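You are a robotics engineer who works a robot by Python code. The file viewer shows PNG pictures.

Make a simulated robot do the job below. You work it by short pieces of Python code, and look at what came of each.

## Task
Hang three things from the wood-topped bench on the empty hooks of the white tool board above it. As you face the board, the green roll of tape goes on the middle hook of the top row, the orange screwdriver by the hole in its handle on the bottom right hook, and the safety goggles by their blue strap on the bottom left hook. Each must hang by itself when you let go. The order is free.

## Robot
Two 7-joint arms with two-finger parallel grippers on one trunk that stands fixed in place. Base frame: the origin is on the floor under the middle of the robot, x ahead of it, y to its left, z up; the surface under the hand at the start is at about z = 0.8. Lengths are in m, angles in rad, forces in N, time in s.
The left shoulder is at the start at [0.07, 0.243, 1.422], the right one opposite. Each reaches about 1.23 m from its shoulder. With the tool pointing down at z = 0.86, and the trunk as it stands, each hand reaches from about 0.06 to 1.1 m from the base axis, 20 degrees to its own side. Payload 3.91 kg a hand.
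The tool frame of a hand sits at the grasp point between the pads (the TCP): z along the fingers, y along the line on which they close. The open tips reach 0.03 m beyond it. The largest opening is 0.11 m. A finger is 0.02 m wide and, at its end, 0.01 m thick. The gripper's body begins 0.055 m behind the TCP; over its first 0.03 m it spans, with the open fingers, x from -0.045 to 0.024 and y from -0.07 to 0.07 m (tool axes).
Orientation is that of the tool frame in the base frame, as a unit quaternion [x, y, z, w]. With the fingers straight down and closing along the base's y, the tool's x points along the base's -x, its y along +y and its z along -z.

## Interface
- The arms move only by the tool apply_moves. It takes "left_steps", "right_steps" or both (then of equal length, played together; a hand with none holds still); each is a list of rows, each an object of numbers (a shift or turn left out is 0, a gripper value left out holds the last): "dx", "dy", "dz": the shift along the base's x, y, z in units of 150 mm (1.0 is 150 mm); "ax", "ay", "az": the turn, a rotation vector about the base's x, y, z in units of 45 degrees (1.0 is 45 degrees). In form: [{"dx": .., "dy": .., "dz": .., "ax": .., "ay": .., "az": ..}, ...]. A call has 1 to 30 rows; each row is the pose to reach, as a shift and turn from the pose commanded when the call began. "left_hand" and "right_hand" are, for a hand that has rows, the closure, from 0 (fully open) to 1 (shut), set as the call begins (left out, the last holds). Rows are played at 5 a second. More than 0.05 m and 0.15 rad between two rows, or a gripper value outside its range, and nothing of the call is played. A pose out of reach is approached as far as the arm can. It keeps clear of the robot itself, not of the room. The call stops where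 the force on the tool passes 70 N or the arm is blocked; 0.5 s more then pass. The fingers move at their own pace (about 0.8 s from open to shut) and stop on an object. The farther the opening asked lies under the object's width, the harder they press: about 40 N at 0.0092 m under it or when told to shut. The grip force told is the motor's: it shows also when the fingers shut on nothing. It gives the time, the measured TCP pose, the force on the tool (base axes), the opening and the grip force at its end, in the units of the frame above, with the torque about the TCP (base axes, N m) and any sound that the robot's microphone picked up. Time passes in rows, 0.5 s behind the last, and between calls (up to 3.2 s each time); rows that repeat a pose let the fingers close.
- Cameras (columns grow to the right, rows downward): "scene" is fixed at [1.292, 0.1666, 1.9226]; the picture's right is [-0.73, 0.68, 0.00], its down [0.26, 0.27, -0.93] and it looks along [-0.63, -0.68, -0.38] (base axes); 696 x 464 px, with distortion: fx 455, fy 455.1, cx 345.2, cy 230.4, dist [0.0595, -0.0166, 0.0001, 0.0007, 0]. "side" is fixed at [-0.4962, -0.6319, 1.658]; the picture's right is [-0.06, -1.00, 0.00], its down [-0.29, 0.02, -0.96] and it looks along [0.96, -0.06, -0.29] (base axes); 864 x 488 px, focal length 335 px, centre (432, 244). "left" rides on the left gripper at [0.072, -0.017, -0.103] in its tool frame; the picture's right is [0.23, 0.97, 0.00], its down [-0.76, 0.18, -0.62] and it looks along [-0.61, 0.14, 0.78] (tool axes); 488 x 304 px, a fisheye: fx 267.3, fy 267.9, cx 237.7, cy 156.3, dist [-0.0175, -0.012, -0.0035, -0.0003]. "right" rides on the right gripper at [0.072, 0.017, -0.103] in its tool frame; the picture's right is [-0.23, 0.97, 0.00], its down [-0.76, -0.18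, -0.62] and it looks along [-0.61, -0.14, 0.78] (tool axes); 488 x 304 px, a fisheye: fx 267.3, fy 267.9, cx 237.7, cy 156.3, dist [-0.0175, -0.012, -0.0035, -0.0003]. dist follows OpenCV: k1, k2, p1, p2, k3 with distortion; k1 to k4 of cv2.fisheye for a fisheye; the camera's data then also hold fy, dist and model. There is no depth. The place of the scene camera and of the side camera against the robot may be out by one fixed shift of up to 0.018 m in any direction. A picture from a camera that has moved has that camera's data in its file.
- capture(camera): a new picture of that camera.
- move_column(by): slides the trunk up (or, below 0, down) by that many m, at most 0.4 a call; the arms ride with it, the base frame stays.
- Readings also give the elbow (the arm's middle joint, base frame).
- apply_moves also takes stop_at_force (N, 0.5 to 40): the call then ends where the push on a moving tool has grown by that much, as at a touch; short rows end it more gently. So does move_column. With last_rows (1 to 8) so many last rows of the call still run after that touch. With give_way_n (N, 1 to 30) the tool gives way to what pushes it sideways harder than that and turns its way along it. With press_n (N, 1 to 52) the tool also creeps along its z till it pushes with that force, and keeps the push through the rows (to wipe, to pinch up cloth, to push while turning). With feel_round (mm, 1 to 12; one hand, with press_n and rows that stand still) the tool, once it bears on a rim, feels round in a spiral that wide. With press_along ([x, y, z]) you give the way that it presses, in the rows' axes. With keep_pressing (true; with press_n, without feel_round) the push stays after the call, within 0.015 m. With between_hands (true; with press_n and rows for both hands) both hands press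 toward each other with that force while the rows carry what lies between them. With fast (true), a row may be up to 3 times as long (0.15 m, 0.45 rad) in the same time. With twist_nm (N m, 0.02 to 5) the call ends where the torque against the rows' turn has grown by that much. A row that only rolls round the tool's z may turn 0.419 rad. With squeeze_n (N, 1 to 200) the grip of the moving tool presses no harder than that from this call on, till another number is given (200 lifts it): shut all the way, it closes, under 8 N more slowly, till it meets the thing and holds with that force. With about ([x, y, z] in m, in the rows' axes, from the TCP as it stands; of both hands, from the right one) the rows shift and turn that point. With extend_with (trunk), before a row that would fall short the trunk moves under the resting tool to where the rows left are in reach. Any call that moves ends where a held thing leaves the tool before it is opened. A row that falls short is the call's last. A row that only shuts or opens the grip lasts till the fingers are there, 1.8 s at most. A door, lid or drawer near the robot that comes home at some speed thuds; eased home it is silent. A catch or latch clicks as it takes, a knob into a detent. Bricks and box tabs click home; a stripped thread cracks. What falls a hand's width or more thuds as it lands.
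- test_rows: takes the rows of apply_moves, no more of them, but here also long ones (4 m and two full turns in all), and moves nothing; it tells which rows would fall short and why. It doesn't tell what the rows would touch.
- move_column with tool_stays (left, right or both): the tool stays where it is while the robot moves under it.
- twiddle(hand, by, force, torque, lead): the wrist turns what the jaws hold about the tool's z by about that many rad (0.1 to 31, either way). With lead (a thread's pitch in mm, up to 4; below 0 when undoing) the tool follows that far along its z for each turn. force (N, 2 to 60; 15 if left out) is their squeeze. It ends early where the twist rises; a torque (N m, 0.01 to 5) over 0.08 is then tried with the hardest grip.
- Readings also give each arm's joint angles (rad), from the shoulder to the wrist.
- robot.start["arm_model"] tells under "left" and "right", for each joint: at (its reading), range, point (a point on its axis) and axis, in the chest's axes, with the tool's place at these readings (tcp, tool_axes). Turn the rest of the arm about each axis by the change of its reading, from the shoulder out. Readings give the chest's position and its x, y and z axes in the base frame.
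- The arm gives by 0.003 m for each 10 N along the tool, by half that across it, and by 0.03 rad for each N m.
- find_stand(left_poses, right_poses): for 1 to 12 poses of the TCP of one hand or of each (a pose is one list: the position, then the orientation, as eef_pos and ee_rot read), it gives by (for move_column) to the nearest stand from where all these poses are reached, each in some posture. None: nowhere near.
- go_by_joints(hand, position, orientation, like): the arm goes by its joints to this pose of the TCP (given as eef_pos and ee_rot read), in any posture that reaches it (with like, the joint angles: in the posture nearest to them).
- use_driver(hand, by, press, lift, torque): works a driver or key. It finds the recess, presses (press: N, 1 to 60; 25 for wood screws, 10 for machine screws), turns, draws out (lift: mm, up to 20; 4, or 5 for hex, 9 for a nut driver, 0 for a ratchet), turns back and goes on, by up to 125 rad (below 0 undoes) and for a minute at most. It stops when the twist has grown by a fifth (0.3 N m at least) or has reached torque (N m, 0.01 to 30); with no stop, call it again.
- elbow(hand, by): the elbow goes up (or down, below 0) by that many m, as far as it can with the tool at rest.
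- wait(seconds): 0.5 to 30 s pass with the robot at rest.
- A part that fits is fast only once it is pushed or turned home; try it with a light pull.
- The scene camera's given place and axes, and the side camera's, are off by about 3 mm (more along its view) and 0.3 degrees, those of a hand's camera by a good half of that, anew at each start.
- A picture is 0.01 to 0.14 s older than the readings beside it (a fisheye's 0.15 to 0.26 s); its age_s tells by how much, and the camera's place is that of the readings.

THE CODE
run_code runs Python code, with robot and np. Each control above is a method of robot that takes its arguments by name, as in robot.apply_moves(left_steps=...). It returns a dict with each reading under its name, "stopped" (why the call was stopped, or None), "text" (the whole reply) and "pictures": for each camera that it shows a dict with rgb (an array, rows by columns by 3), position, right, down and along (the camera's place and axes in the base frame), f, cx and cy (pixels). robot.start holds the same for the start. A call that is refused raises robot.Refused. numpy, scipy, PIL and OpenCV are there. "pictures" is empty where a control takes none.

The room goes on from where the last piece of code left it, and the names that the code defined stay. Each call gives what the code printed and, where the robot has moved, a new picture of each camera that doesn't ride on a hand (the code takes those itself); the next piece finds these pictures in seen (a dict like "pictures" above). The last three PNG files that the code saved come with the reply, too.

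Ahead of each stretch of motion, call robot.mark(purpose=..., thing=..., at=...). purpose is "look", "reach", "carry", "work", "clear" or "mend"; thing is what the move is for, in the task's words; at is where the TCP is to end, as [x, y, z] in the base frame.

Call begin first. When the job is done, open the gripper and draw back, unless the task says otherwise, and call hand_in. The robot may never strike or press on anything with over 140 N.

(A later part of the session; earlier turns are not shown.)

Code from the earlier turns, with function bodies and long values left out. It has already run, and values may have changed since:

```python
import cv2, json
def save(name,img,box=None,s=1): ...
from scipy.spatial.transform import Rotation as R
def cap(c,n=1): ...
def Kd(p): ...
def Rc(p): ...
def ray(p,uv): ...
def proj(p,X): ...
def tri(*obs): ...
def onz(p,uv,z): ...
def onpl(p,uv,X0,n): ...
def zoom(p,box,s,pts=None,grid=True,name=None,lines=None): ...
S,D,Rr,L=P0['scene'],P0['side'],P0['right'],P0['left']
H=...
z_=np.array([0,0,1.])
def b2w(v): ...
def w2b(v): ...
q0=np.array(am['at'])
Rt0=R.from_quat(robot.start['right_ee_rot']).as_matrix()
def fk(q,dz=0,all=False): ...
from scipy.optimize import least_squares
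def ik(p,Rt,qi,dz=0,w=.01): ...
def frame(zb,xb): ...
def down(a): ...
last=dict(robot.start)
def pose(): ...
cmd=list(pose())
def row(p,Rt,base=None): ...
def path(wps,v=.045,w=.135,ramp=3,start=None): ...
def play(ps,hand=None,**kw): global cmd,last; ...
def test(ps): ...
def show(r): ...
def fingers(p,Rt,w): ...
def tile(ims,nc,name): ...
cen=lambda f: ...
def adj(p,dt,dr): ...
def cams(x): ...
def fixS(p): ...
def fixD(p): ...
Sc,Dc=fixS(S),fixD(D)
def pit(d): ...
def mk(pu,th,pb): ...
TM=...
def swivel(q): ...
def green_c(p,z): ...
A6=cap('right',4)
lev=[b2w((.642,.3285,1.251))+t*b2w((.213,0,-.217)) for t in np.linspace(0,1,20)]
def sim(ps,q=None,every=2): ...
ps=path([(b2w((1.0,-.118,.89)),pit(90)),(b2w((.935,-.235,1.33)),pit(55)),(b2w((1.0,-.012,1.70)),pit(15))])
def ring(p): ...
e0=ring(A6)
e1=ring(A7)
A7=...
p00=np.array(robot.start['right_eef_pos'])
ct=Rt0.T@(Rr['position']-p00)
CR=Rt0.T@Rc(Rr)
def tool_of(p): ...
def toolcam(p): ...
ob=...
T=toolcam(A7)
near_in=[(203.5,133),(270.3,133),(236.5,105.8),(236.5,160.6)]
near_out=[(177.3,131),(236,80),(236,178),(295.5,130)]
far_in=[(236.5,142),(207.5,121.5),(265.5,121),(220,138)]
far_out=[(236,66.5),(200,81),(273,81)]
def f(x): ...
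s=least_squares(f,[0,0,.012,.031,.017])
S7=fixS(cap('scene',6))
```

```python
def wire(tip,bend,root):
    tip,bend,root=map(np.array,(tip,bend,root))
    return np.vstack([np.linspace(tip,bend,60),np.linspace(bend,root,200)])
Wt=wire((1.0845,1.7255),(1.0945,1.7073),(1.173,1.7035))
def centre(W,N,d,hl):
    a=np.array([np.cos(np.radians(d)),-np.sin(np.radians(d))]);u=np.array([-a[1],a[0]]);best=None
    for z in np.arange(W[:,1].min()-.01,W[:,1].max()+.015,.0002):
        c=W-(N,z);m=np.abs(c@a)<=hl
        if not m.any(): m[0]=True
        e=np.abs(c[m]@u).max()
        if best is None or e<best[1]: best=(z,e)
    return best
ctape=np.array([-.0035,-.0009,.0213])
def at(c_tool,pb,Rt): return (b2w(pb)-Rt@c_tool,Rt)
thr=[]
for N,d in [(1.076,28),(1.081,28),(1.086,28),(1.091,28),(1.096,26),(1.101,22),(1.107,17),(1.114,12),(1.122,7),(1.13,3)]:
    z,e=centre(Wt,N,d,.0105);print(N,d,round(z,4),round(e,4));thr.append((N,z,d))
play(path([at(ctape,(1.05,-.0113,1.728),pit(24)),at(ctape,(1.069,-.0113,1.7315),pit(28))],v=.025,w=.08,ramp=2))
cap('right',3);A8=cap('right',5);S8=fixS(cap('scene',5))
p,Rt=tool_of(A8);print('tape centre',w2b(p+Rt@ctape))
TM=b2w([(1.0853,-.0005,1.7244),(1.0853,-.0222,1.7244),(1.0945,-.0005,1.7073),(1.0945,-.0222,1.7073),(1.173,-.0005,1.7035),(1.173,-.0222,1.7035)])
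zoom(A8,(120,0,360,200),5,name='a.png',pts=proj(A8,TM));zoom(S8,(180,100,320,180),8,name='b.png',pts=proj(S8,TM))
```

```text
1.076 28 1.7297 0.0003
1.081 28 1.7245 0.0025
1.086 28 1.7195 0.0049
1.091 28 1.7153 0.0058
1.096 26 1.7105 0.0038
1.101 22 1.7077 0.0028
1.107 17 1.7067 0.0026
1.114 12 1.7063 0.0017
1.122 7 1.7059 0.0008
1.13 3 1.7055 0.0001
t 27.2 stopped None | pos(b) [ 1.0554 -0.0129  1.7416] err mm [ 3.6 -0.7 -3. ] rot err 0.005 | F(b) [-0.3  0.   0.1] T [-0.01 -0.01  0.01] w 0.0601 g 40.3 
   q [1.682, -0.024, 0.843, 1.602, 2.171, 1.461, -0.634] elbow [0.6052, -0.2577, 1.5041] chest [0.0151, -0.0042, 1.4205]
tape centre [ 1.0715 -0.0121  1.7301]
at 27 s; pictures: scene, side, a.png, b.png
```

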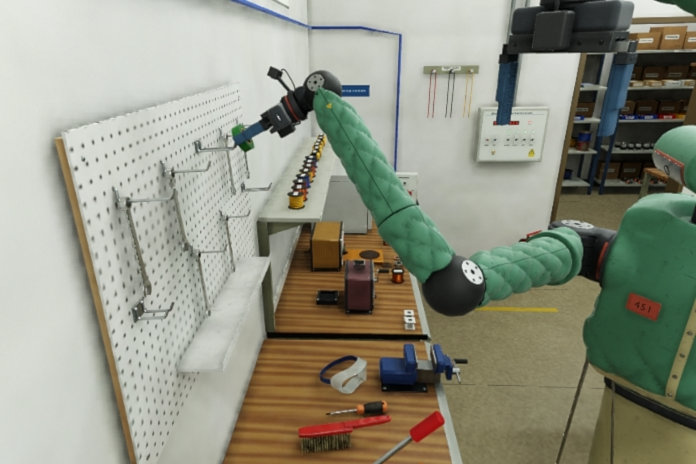

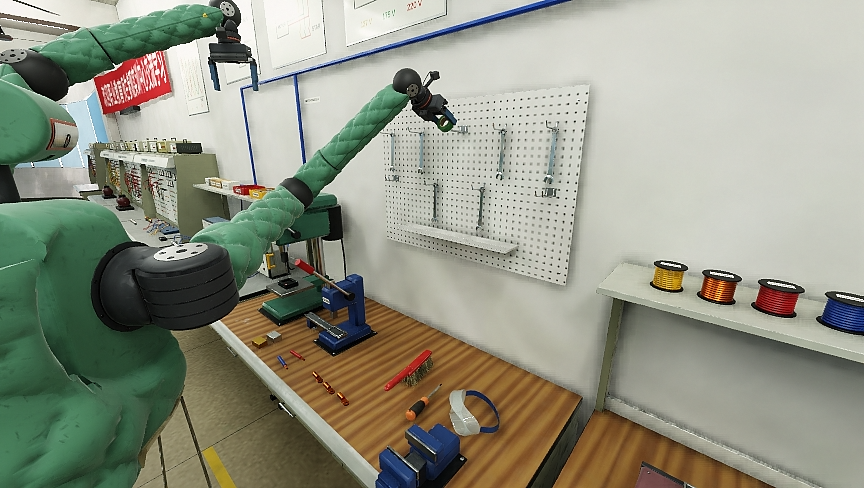

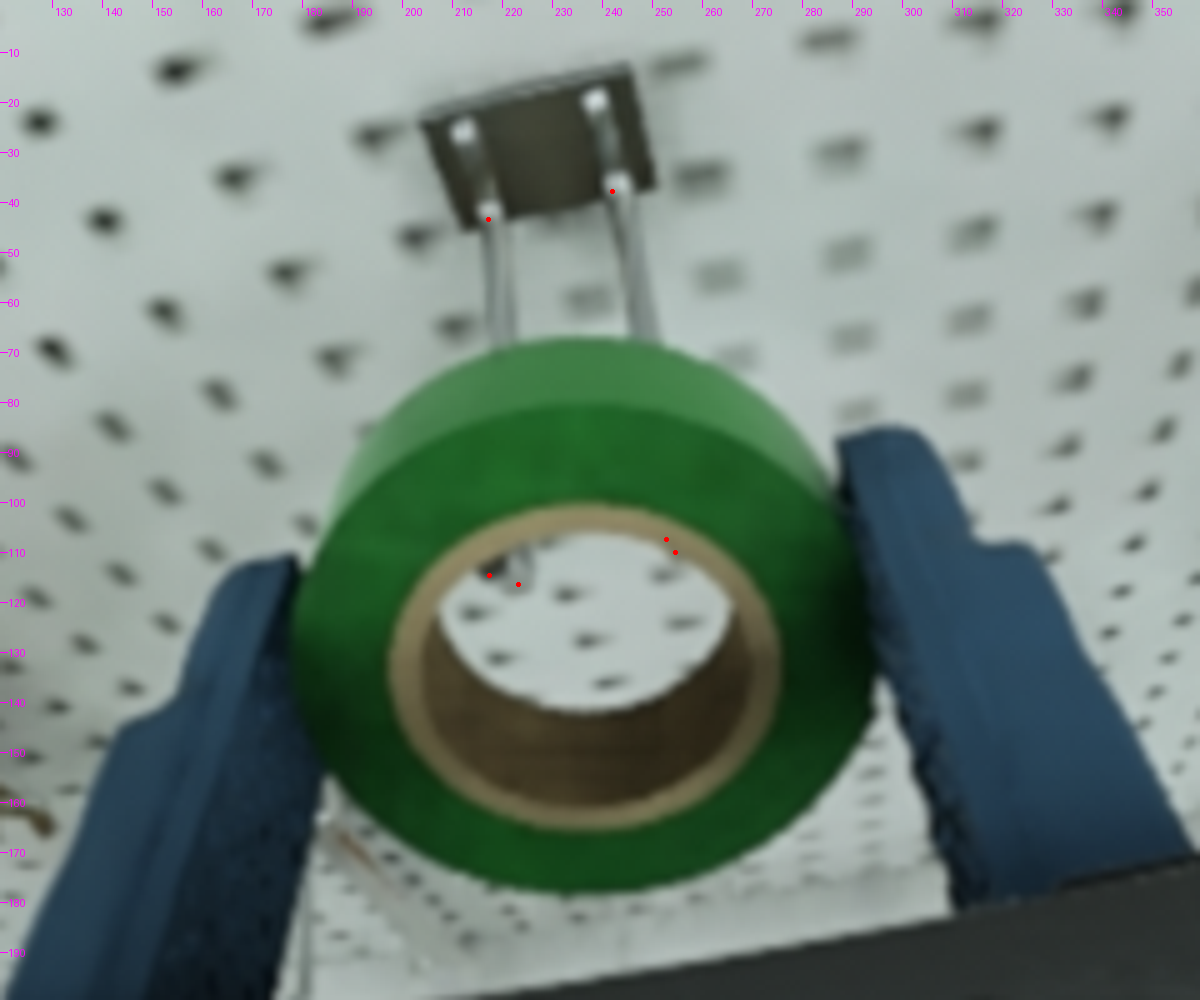

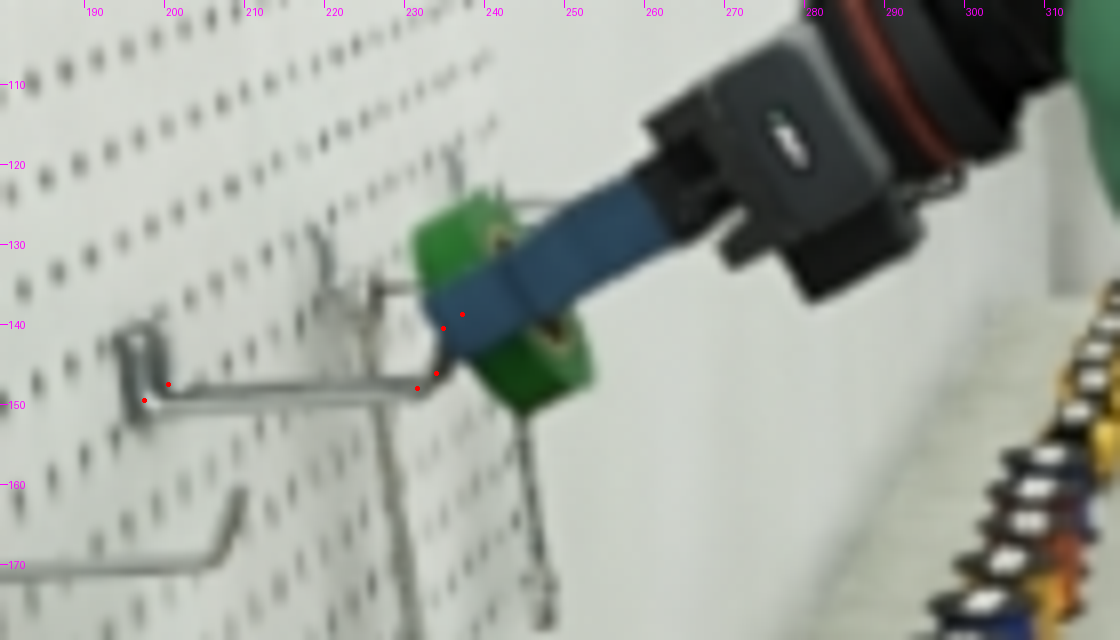

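```python
ps=[at(ctape,(N,-.0115,z),pit(d)) for N,z,d in thr[:-2]]+[at(ctape,(1.122,-.0115,1.704),pit(7)),at(ctape,(1.128,-.0115,1.701),pit(4)),at(ctape,(1.13,-.0115,1.698),pit(3))]
play(ps,stop_at_force=5)
cap('right',3);A9=cap('right',4);S9=fixS(cap('scene',4))
p,Rt=tool_of(A9);print('tape centre',w2b(p+Rt@ctape))
zoom(A9,(120,0,360,200),4,name='a.png',pts=proj(A9,TM));zoom(S9,(180,100,320,180),8,name='b.png')
```

```text
t 30.6 stopped None | pos(b) [ 1.111  -0.0134  1.7011] err mm [ 2.1 -1.  -1.5] rot err 0.0051 | F(b) [-0.1  0.4 -0.2] T [ 0.01 -0.02  0.02] w 0.0601 g 40.3 
   q [1.501, -0.01, 0.894, 1.672, 2.615, 1.063, -0.724] elbow [0.6093, -0.2651, 1.4056] chest [0.0152, -0.004, 1.4206]
tape centre [ 1.1326 -0.0111  1.696 ]
at 31 s; pictures: scene, side, a.png, b.png
```

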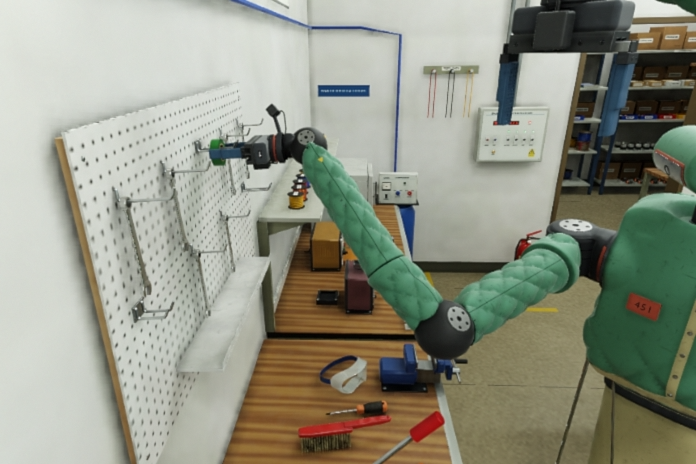

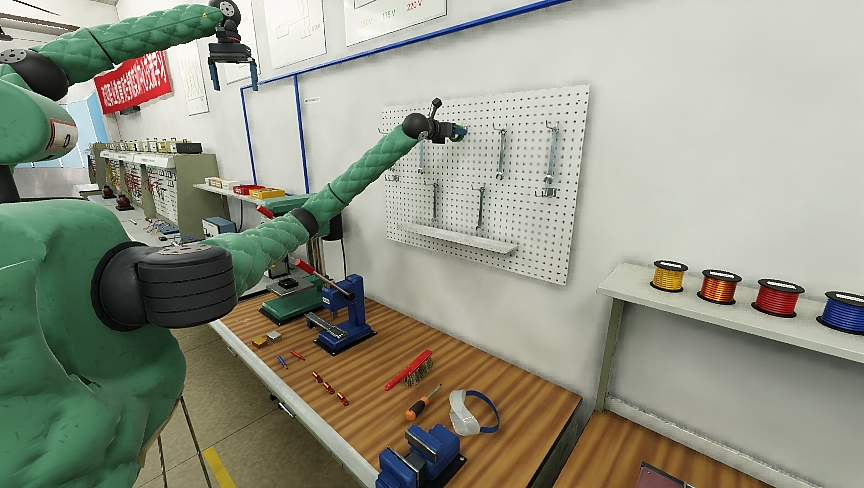

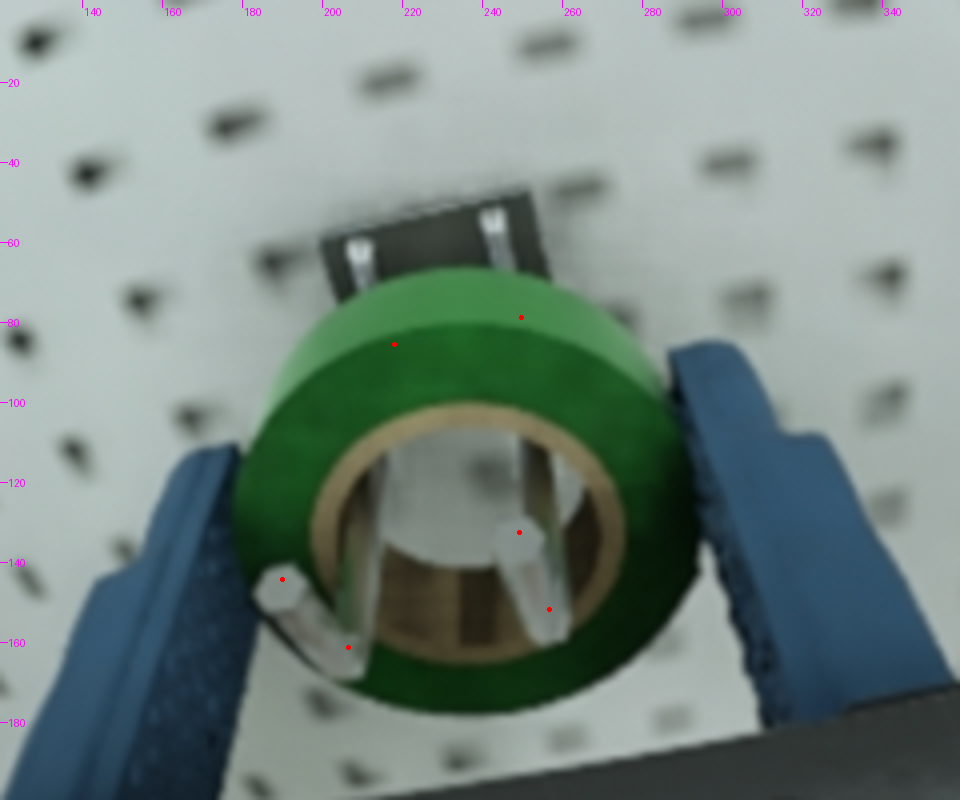

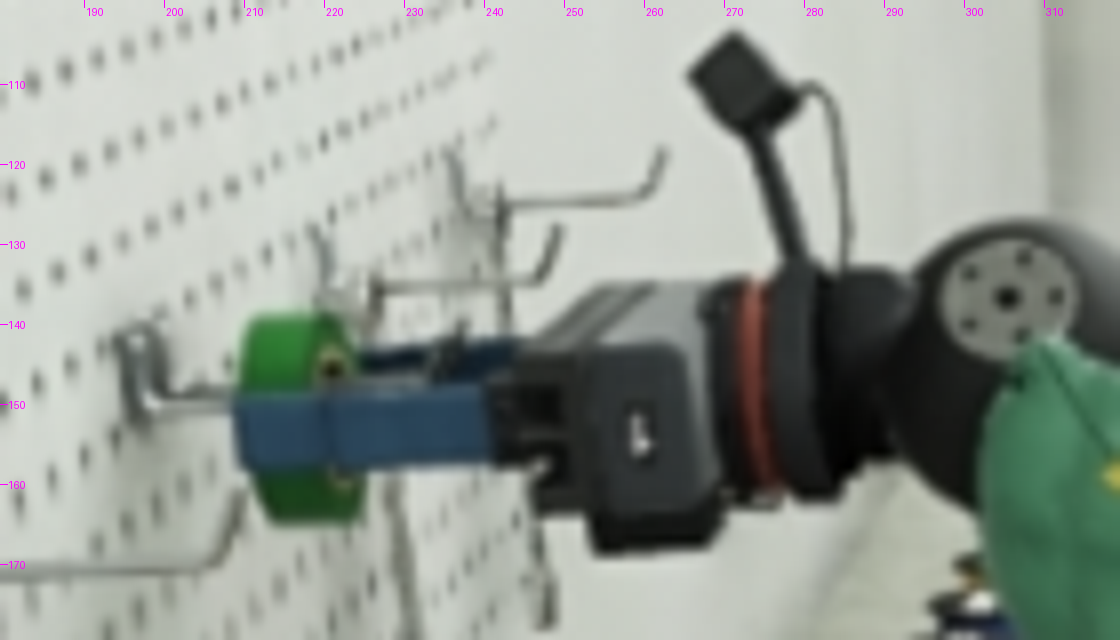

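```python
mk('clear','green roll of tape',(1.01,-.013,1.70))
play([tuple(cmd)],hand=0.22)
play(path([(b2w((1.01,-.013,1.70)),pit(6))],v=.035,ramp=2))
cap('right',3);A10=cap('right',4)
zoom(A10,(120,0,360,200),4,name='a.png',pts=proj(A10,TM))
def pr(d,roll): return pit(d)@R.from_euler('z',roll,degrees=True).as_matrix()
print(w2b(pr(90,172)[:,0]),w2b(down(-172)[:,0]))
for k,a,b in [('hole',(382.3,402.2),(409.3,409.6)),('collar',(359.8,408.6),(424.2,400.4)),('end',(384,405.7),(410.1,414.8))]:
    X,e=tri((Sc,a),(Dc,b));print(k,w2b(X),e)
ps=path([(b2w((.90,-.25,1.38)),pr(45,80)),(b2w((.745,-.158,.92)),pr(90,172))])
q=sim(ps);test(ps)
```

```text
t 31.4 stopped None | pos(b) [ 1.1102 -0.0124  1.7018] err mm [ 1.3  0.  -0.8] rot err 0.0051 | F(b) [-0.1 -0.2 -0.6] T [ 0.01  0.   -0.02] w 0.0863 g 0.1 
   q [1.503, -0.01, 0.894, 1.672, 2.613, 1.065, -0.724] elbow [0.6112, -0.2645, 1.4063] chest [0.015, -0.0039, 1.4206]
t 32.7 stopped None | pos(b) [ 1.0117 -0.0134  1.6968] err mm [ 1.7 -0.4 -3.2] rot err 0.0044 | F(b) [-0.2  0.4 -0.1] T [ 0.02 -0.01  0.02] w 0.0863 g 0.0 
   q [1.499, -0.113, 0.86, 1.892, 2.534, 1.23, -0.775] elbow [0.6117, -0.2086, 1.4025] chest [0.0145, -0.0029, 1.4175]
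[-0.9903 -0.1392 -0.    ] [-0.9903 -0.1392  0.    ]
hole [ 0.7199 -0.1597  0.8328] [0.0012 0.0012]
collar [ 0.7957 -0.1528  0.8125] [0.0011 0.0011]
end [ 0.7158 -0.1641  0.8161] [0.0012 0.0012]
0 [ 1.5  -0.12  0.88  1.91  2.51  1.23 -0.75] 0.0 sw 60 elb [0.59 0.29 1.4 ] lever 0.162
2 [ 1.52 -0.12  0.96  1.97  2.45  1.26 -0.64] 0.0 sw 65 elb [0.59 0.29 1.41] lever 0.173
4 [ 1.56 -0.1   1.06  2.03  2.38  1.31 -0.52] 0.0 sw 71 elb [0.6  0.28 1.43] lever 0.189
6 [ 1.61 -0.08  1.16  2.07  2.31  1.35 -0.39] 0.0 sw 78 elb [0.61 0.27 1.45] lever 0.209
8 [ 1.65 -0.04  1.26  2.11  2.25  1.39 -0.27] 0.0 sw 83 elb [0.62 0.26 1.47] lever 0.23
10 [ 1.69 -0.01  1.36  2.14  2.2   1.43 -0.14] 0.0 sw 89 elb [0.63 0.24 1.48] lever 0.249
12 [1.71 0.   1.46 2.17 2.16 1.44 0.01] 0.0 sw 93 elb [0.64 0.24 1.49] lever 0.257
14 [ 1.67 -0.03  1.55  2.2   2.13  1.33  0.23] 0.0 sw 94 elb [0.63 0.25 1.47] lever 0.232
16 [ 1.64 -0.05  1.65  2.21  2.09  1.24  0.46] 0.0 sw 95 elb [0.62 0.26 1.45] lever 0.213
18 [ 1.62 -0.06  1.76  2.21  2.04  1.16  0.71] 0.0 sw 98 elb [0.62 0.26 1.44] lever 0.197
20 [ 1.6  -0.06  1.88  2.19  2.    1.1   0.97] 0.0 sw 101 elb [0.62 0.26 1.42] lever 0.184
22 [ 1.59 -0.04  2.01  2.15  1.97  1.06  1.23] 0.0 sw 105 elb [0.62 0.26 1.41] lever 0.172
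24 [ 1.56 -0.02  2.15  2.09  1.94  1.03  1.49] 0.0 sw 109 elb [0.63 0.25 1.39] lever 0.16
26 [ 1.55 -0.    2.22  2.06  1.94  1.02  1.62] 0.0 sw 112 elb [0.63 0.25 1.38] lever 0.154
every row is in reach
at 33 s; pictures: scene, side, a.png
```

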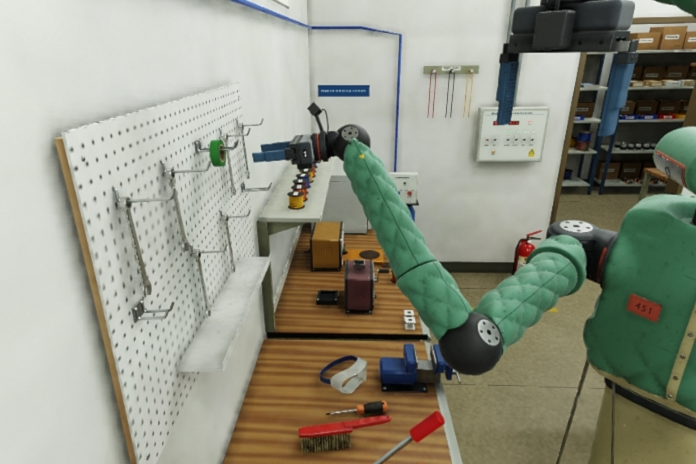

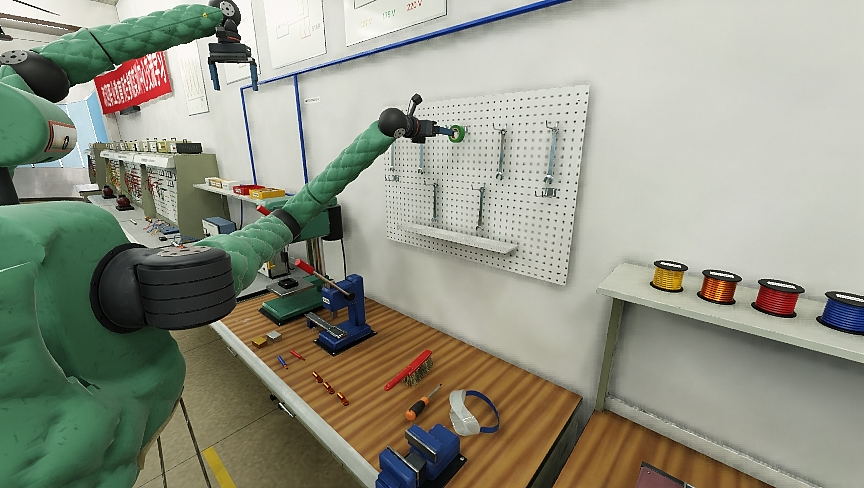

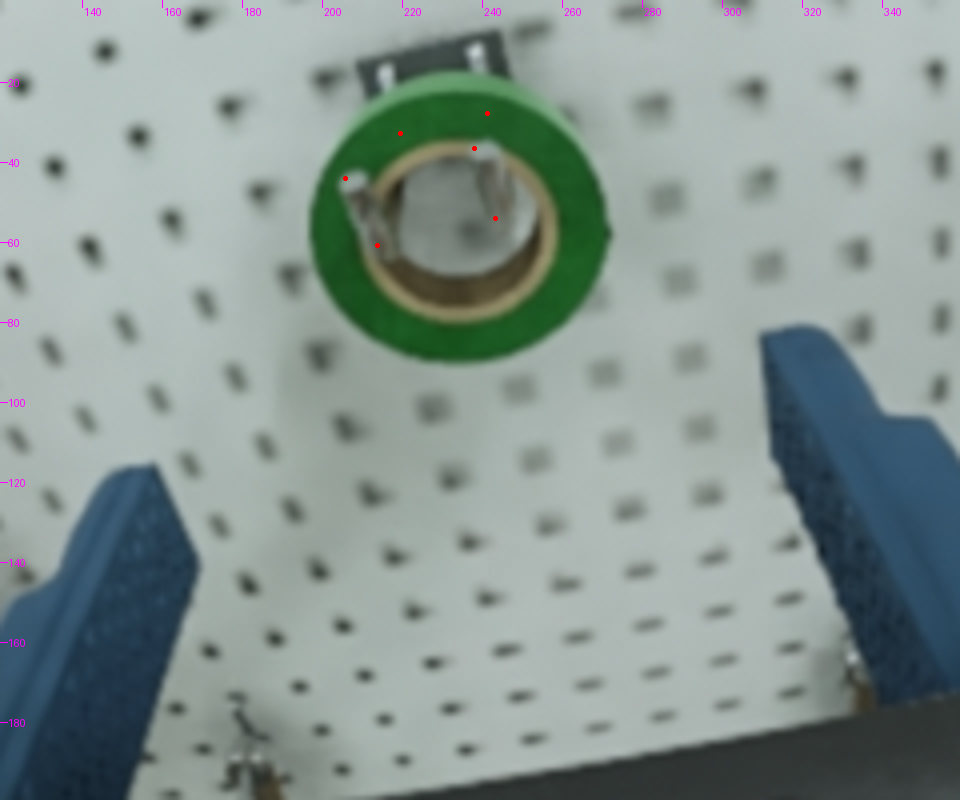

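```python
J0=fk(q0,all=True)[2];SH=J0[1]-[.012,0,0];LU=np.linalg.norm(J0[3]-J0[1]);LF=np.linalg.norm(J0[5]-J0[3]);print(w2b(SH),LU,LF)
lev=np.array(lev)
def elb(P_,sw):
    w=P_[0]-.19*P_[1][:,2];d=np.linalg.norm(w-SH);a=(w-SH)/d;x=(LU**2-LF**2+d*d)/(2*d);h=np.sqrt(max(LU**2-x*x,0))
    dn=-z_+a*a[2];dn/=np.linalg.norm(dn);lf=np.cross(a,dn);s=np.radians(sw)
    return SH+a*x+h*(dn*np.cos(s)+lf*np.sin(s)),w
def levd(P_,sw):
    e,w=elb(P_,sw);arm=np.vstack([np.linspace(SH,e,20),np.linspace(e,w,20)])
    return np.linalg.norm(arm[:,None]-lev[None],axis=2).min()
def worst(ps):
    out=[]
    for P_ in ps:
        ds=[(round(float(levd(P_,s)),3),s) for s in range(0,181,5)];out.append(min(ds))
    print(out)
ps=path([(b2w((.88,-.29,1.38)),pr(45,80)),(b2w((.755,-.158,.92)),pr(98,172))]);worst(ps)
ps=path([(b2w((.92,-.24,1.46)),pr(38,62)),(b2w((.81,-.25,1.13)),pr(75,130)),(b2w((.755,-.158,.92)),pr(98,172))]);worst(ps);q=sim(ps,every=4)
```

```text
[ 0.224  -0.1237  1.4196] 0.5420234773513044 0.5006556800836282
[(0.127, 45), (0.128, 45), (0.129, 50), (0.134, 55), (0.139, 55), (0.147, 60), (0.154, 60), (0.163, 60), (0.169, 65), (0.176, 65), (0.181, 65), (0.181, 70), (0.171, 70), (0.154, 70), (0.139, 70), (0.128, 70), (0.117, 75), (0.108, 75), (0.104, 75), (0.1, 80), (0.098, 80), (0.098, 85), (0.097, 85), (0.097, 90), (0.098, 90), (0.097, 95), (0.097, 95)]
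[(0.127, 45), (0.13, 45), (0.133, 50), (0.14, 55), (0.146, 55), (0.155, 60), (0.161, 60), (0.168, 60), (0.17, 65), (0.167, 65), (0.153, 65), (0.141, 65), (0.131, 65), (0.121, 70), (0.115, 70), (0.111, 70), (0.109, 75), (0.107, 75), (0.109, 75), (0.109, 80), (0.105, 80), (0.101, 85), (0.098, 85), (0.097, 90), (0.098, 90), (0.097, 95), (0.097, 95)]
0 [ 1.5  -0.12  0.88  1.91  2.51  1.24 -0.75] 0.0 sw 60 elb [0.59 0.29 1.4 ] lever 0.163
4 [ 1.59 -0.07  1.07  2.03  2.38  1.37 -0.55] 0.0 sw 73 elb [0.61 0.27 1.44] lever 0.203
8 [ 1.69 -0.    1.27  2.1   2.25  1.49 -0.31] 0.0 sw 86 elb [0.64 0.24 1.49] lever 0.253
12 [ 1.67 -0.03  1.44  2.18  2.11  1.4   0.07] 0.0 sw 90 elb [0.63 0.25 1.47] lever 0.233
16 [ 1.63 -0.02  1.65  2.2   2.    1.33  0.49] 0.0 sw 95 elb [0.63 0.25 1.45] lever 0.21
20 [1.58 0.03 1.88 2.14 1.93 1.27 0.94] 0.0 sw 100 elb [0.65 0.23 1.41] lever 0.188
24 [ 1.5  -0.02  2.09  2.03  1.81  1.15  1.61] 0.0 sw 104 elb [0.63 0.25 1.36] lever 0.133
26 [ 1.48 -0.03  2.14  1.98  1.77  1.14  1.78] 0.0 sw 106 elb [0.62 0.25 1.35] lever 0.123
at 33 s; pictures: none, as the robot has not moved
```

```python
mk('reach','orange screwdriver',(.762,-.157,.834))
ps=path([(b2w((.90,-.26,1.42)),pr(42,72)),(b2w((.755,-.168,.92)),pr(96,172))])
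play(ps,hand=0.42)
print(swivel(last['right_joint angles']),np.linalg.norm(lev-last['right_elbow'],axis=1).min())
cap('right',3);B1=cap('right',8)
zoom(B1,(0,0,488,304),2.5,name='a.png');zoom(B1,(170,0,290,150),8,name='b.png')
```

```text
t 39.1 stopped None | pos(b) [ 0.7566 -0.1655  0.919 ] err mm [ 1.6  2.5 -1. ] rot err 0.0021 | F(b) [-0.7 -0.4 -0.2] T [ 0.01 -0.01  0.  ] w 0.0639 g 0.1 
   q [1.491, -0.012, 2.147, 1.995, 1.81, 1.122, 1.738] elbow [0.6094, -0.2664, 1.356] chest [0.014, -0.0035, 1.4206]
106.586353976091 0.13758830257005644
at 39 s; pictures: scene, side, a.png, b.png
```

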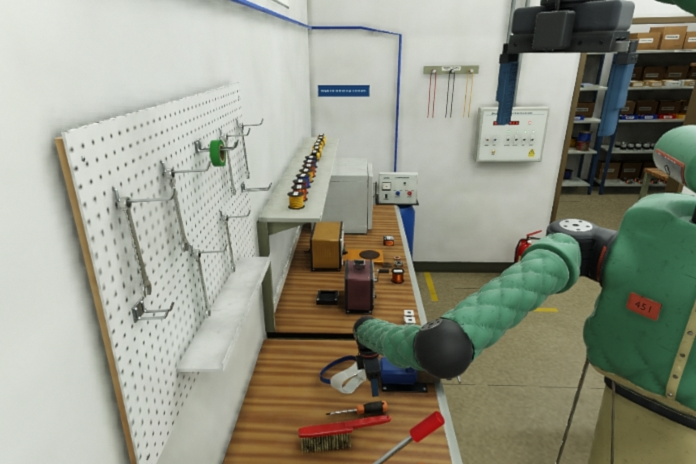

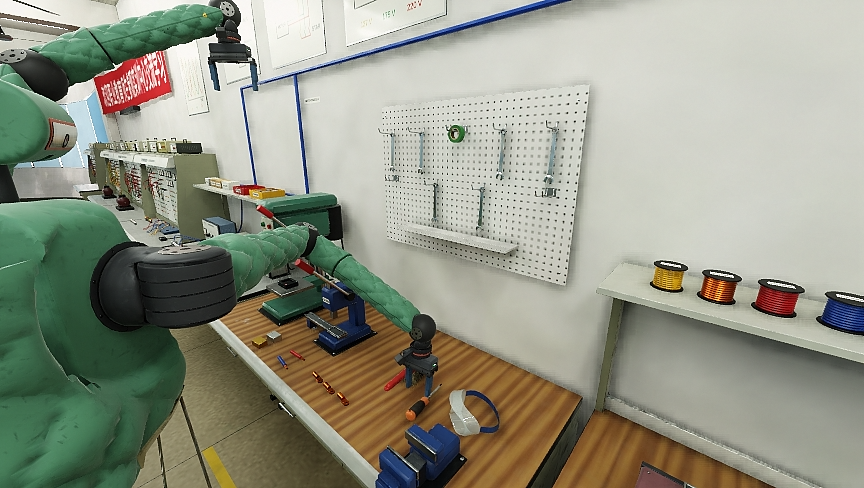

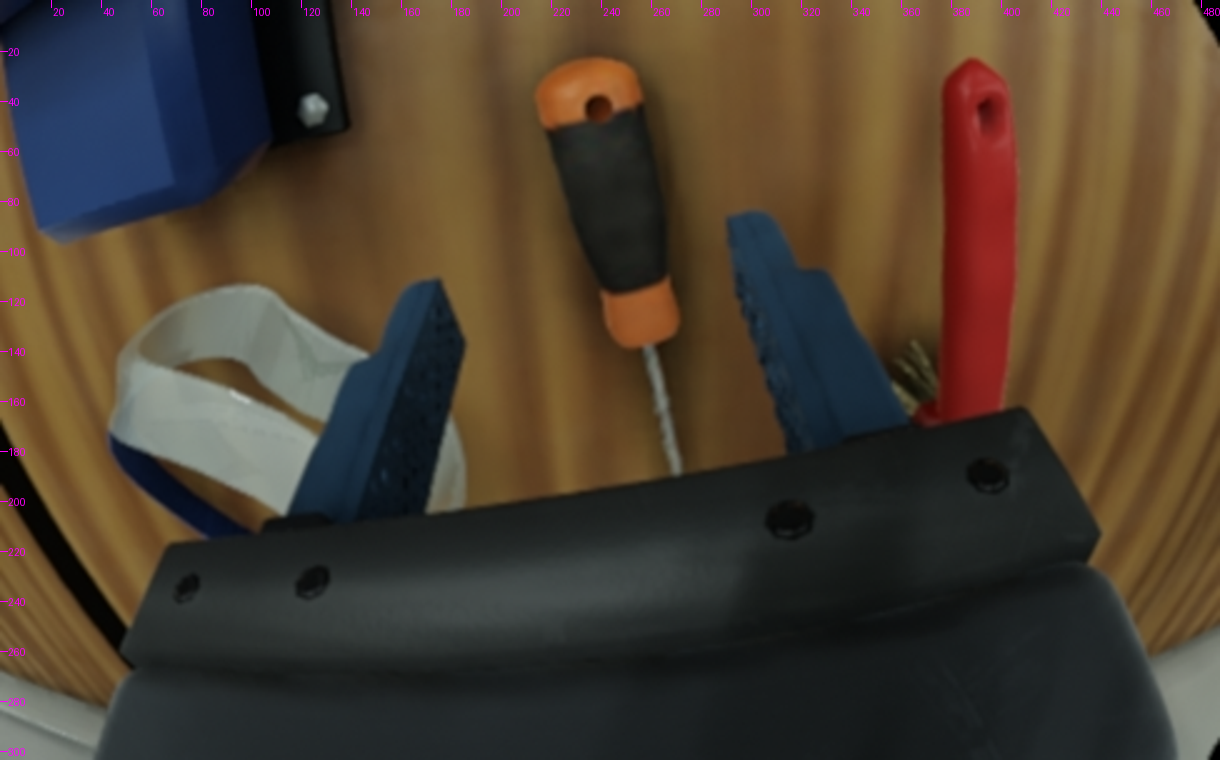

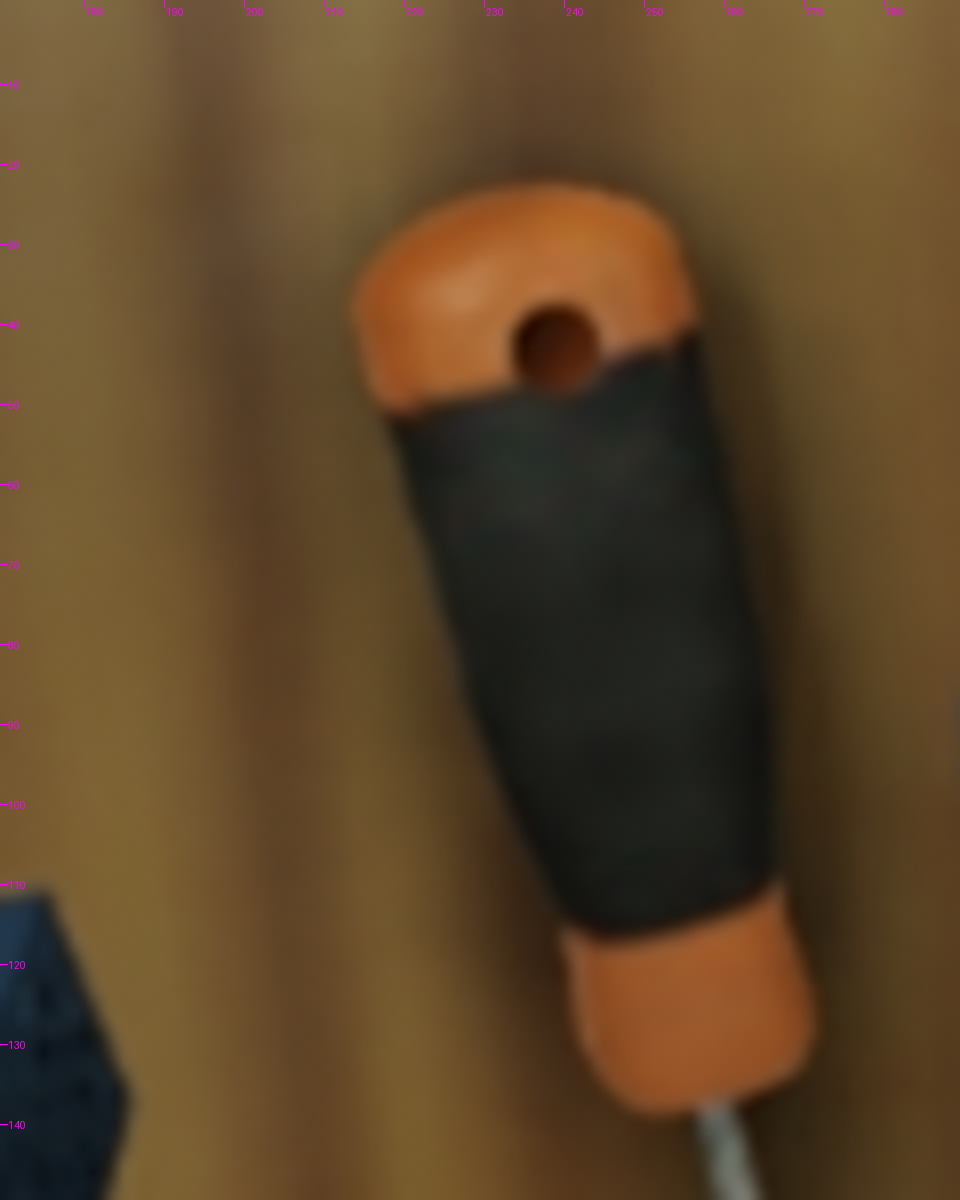

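```python
def gam(p,g=.5,k=1):
    q=dict(p);q['rgb']=(np.clip(p['rgb']/255.*k,0,1)**g*255).astype(np.uint8);return q
B1=cap('right',16)
zoom(gam(B1,.55,1.3),(208,15,268,70),18,name='a.png')
X,e=tri((Sc,(382.3,402.2)),(Dc,(409.3,409.6)),*[(B1,(238.9,43))]*8);print('hole',w2b(X),e[:3],'cam',w2b(B1['position']))
for a,b in [((213.8,38),(254,29.5)),((217.5,51),(256.5,40.5)),((223,65),(261,58)),((229,89),(265.5,83)),((239.5,115),(267,109.5)),((242,131),(271.5,126))]:
    A_,B_=w2b(onz(B1,a,.814)),w2b(onz(B1,b,.814));print((A_+B_)/2,np.linalg.norm(A_-B_))
print('end',w2b(onz(B1,(232,22.8),.815)),'shaft',w2b(onz(B1,(259,138),.81)),w2b(onz(B1,(270.5,188),.806)))
print('hole edges',[w2b(onz(B1,u,.83)) for u in [(233.5,43),(244.3,43),(238.9,37.5),(238.9,48.6)]])
for nm,o in dict(Ltip=[(A7,(205,26)),(A9,(189.7,146)),(A10,(208,45))],Rtip=[(A7,(237.3,18.8)),(A9,(249,134)),(A10,(240.5,37.5))],Lb=[(A7,(212.2,41)),(A9,(206.5,165)),(A10,(217,62))],Rb=[(A7,(241.6,34.2)),(A9,(257,156))]).items():
    X,e=tri(*o);print(nm,w2b(X),e)
zoom(A9,(170,100,290,190),10,name='b.png')
```

```text
hole [ 0.7204 -0.1624  0.8326] [0.0012 0.0034 0.0005] cam [ 0.6925 -0.1595  1.0309]
[ 0.715  -0.1665  0.814 ] 0.032645777666335835
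[ 0.7252 -0.165   0.814 ] 0.03250015802327007
[ 0.7388 -0.1621  0.814 ] 0.03158141589803375
[ 0.7605 -0.1594  0.814 ] 0.031226169907483513
[ 0.7851 -0.1559  0.814 ] 0.0247130812281274
[ 0.8013 -0.1537  0.814 ] 0.02718322792279731
end [ 0.7059 -0.1671  0.815 ] shaft [ 0.8135 -0.152   0.81  ] [ 0.8782 -0.1421  0.806 ]
hole edges [array([ 0.7206, -0.1669,  0.83  ]), array([ 0.7213, -0.1589,  0.83  ]), array([ 0.7167, -0.1625,  0.83  ]), array([ 0.7253, -0.1633,  0.83  ])]
Ltip [ 1.084  -0.0011  1.7249] [0.001  0.0004 0.0012]
Rtip [ 1.0852 -0.0226  1.7241] [0.0008 0.0007 0.0011]
Lb [ 1.0909 -0.0018  1.7085] [0.0013 0.0006 0.0017]
Rb [ 1.0873 -0.0226  1.7115] [0. 0.]
at 39 s; pictures: a.png, b.png
```

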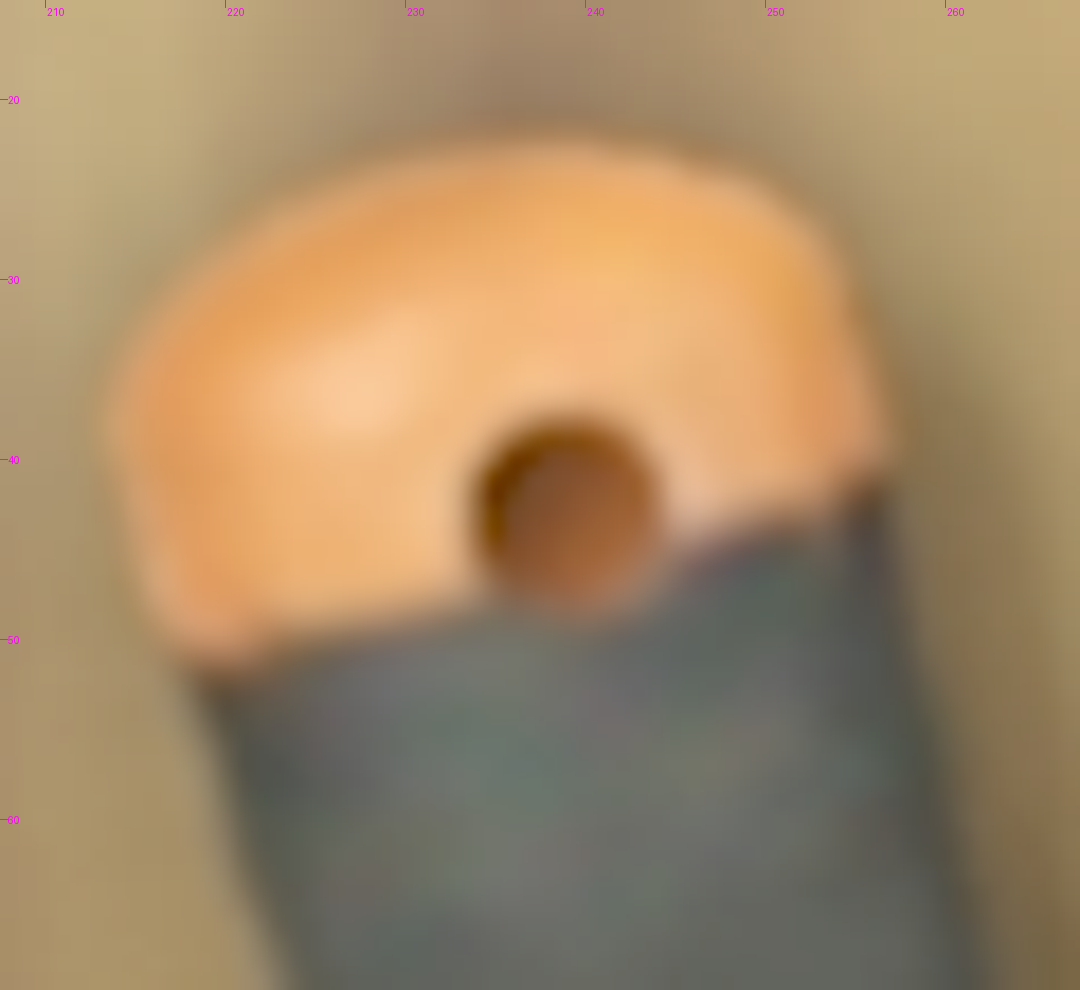

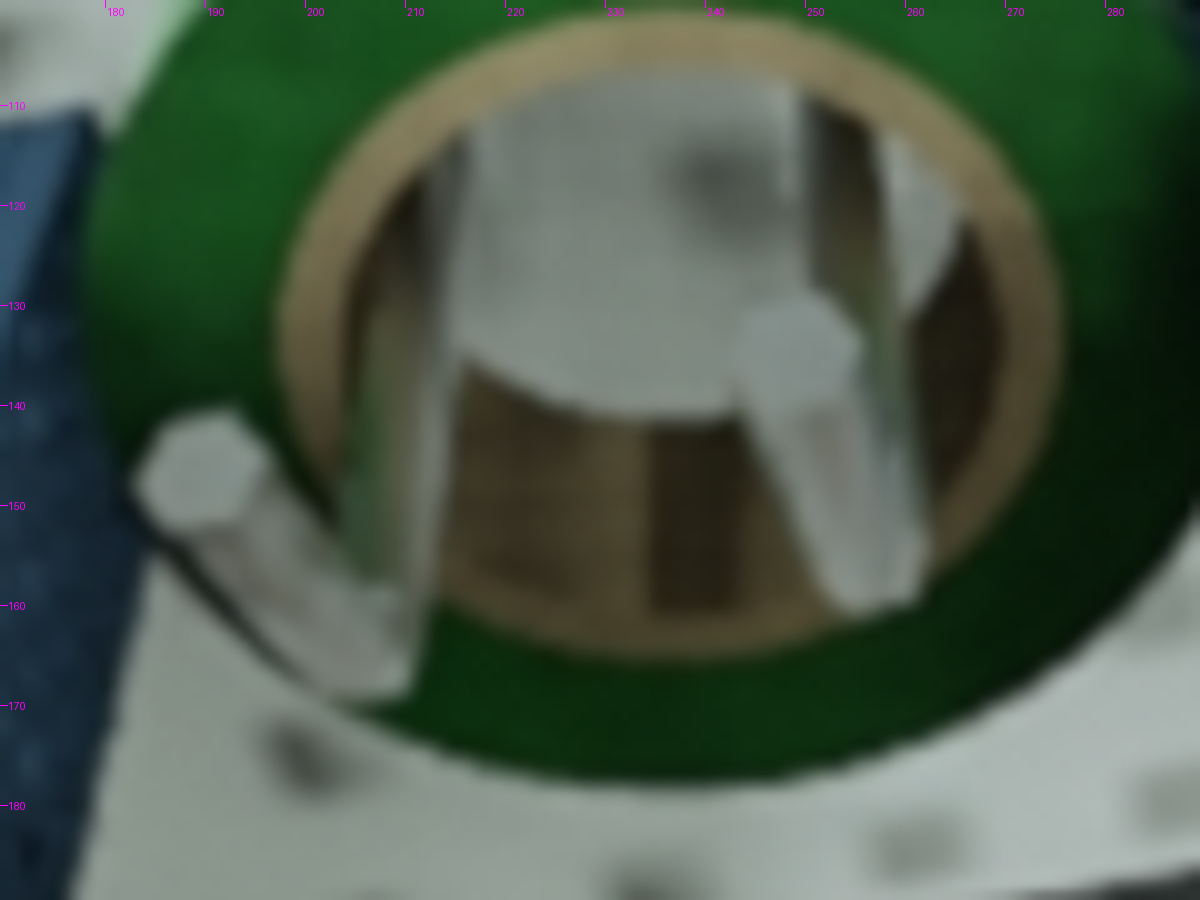

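```python
ya=np.radians(8.8)
uh=b2w((np.cos(ya),np.sin(ya),0)); vh=np.cross(z_,uh)
def sdframe(tilt,roll=0):
    Rt=R.from_rotvec(z_*ya).as_matrix()@pr(90+tilt,180)
    return R.from_rotvec(-uh*np.radians(roll)).as_matrix()@Rt
Rg=sdframe(18.5,1.5);print(w2b(Rg.T))
hc=b2w((.7203,-.1657,.817)); gp=hc+uh*.037; gp[2]=.8155
pg=gp-Rg[:,2]*.0195
print('grasp',w2b(pg),'lowest',min(q[2] for f in fingers(pg,Rg,.06) for q in f),'cam-hole',w2b(pg+Rg@ct-hc))
ps=path([(pg+b2w((.001,.004,.035)),Rg)],v=.025,w=.09,ramp=2);worst(ps)
play(ps,hand=0.47)
cap('right',4);B2=cap('right',10)
zoom(B2,(0,0,488,304),2.5,name='a.png');zoom(gam(B2,.55,1.3),(190,10,280,100),12,name='b.png',pts=proj(B2,hc))
```

```text
[[-0.9384 -0.1369  0.3172]
 [-0.1529  0.9879 -0.0262]
 [-0.3098 -0.0731 -0.948 ]]
grasp [ 0.7629 -0.1586  0.834 ] lowest 0.8013269765995111 cam-hole [0.0039 0.0218 0.1384]
[(0.096, 95), (0.098, 95), (0.099, 100), (0.1, 100)]
t 40.3 stopped None | pos(b) [ 0.7649 -0.1551  0.8691] err mm [ 1.  -0.5  0.1] rot err 0.0039 | F(b) [ 0.2  0.1 -0.3] T [-0.01  0.01  0.  ] w 0.0585 g 0.0 
   q [1.4, -0.014, 2.152, 1.82, 1.576, 1.15, 1.983] elbow [0.6001, -0.2646, 1.31] chest [0.0144, -0.0035, 1.4206]
at 40 s; pictures: scene, side, a.png, b.png
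```

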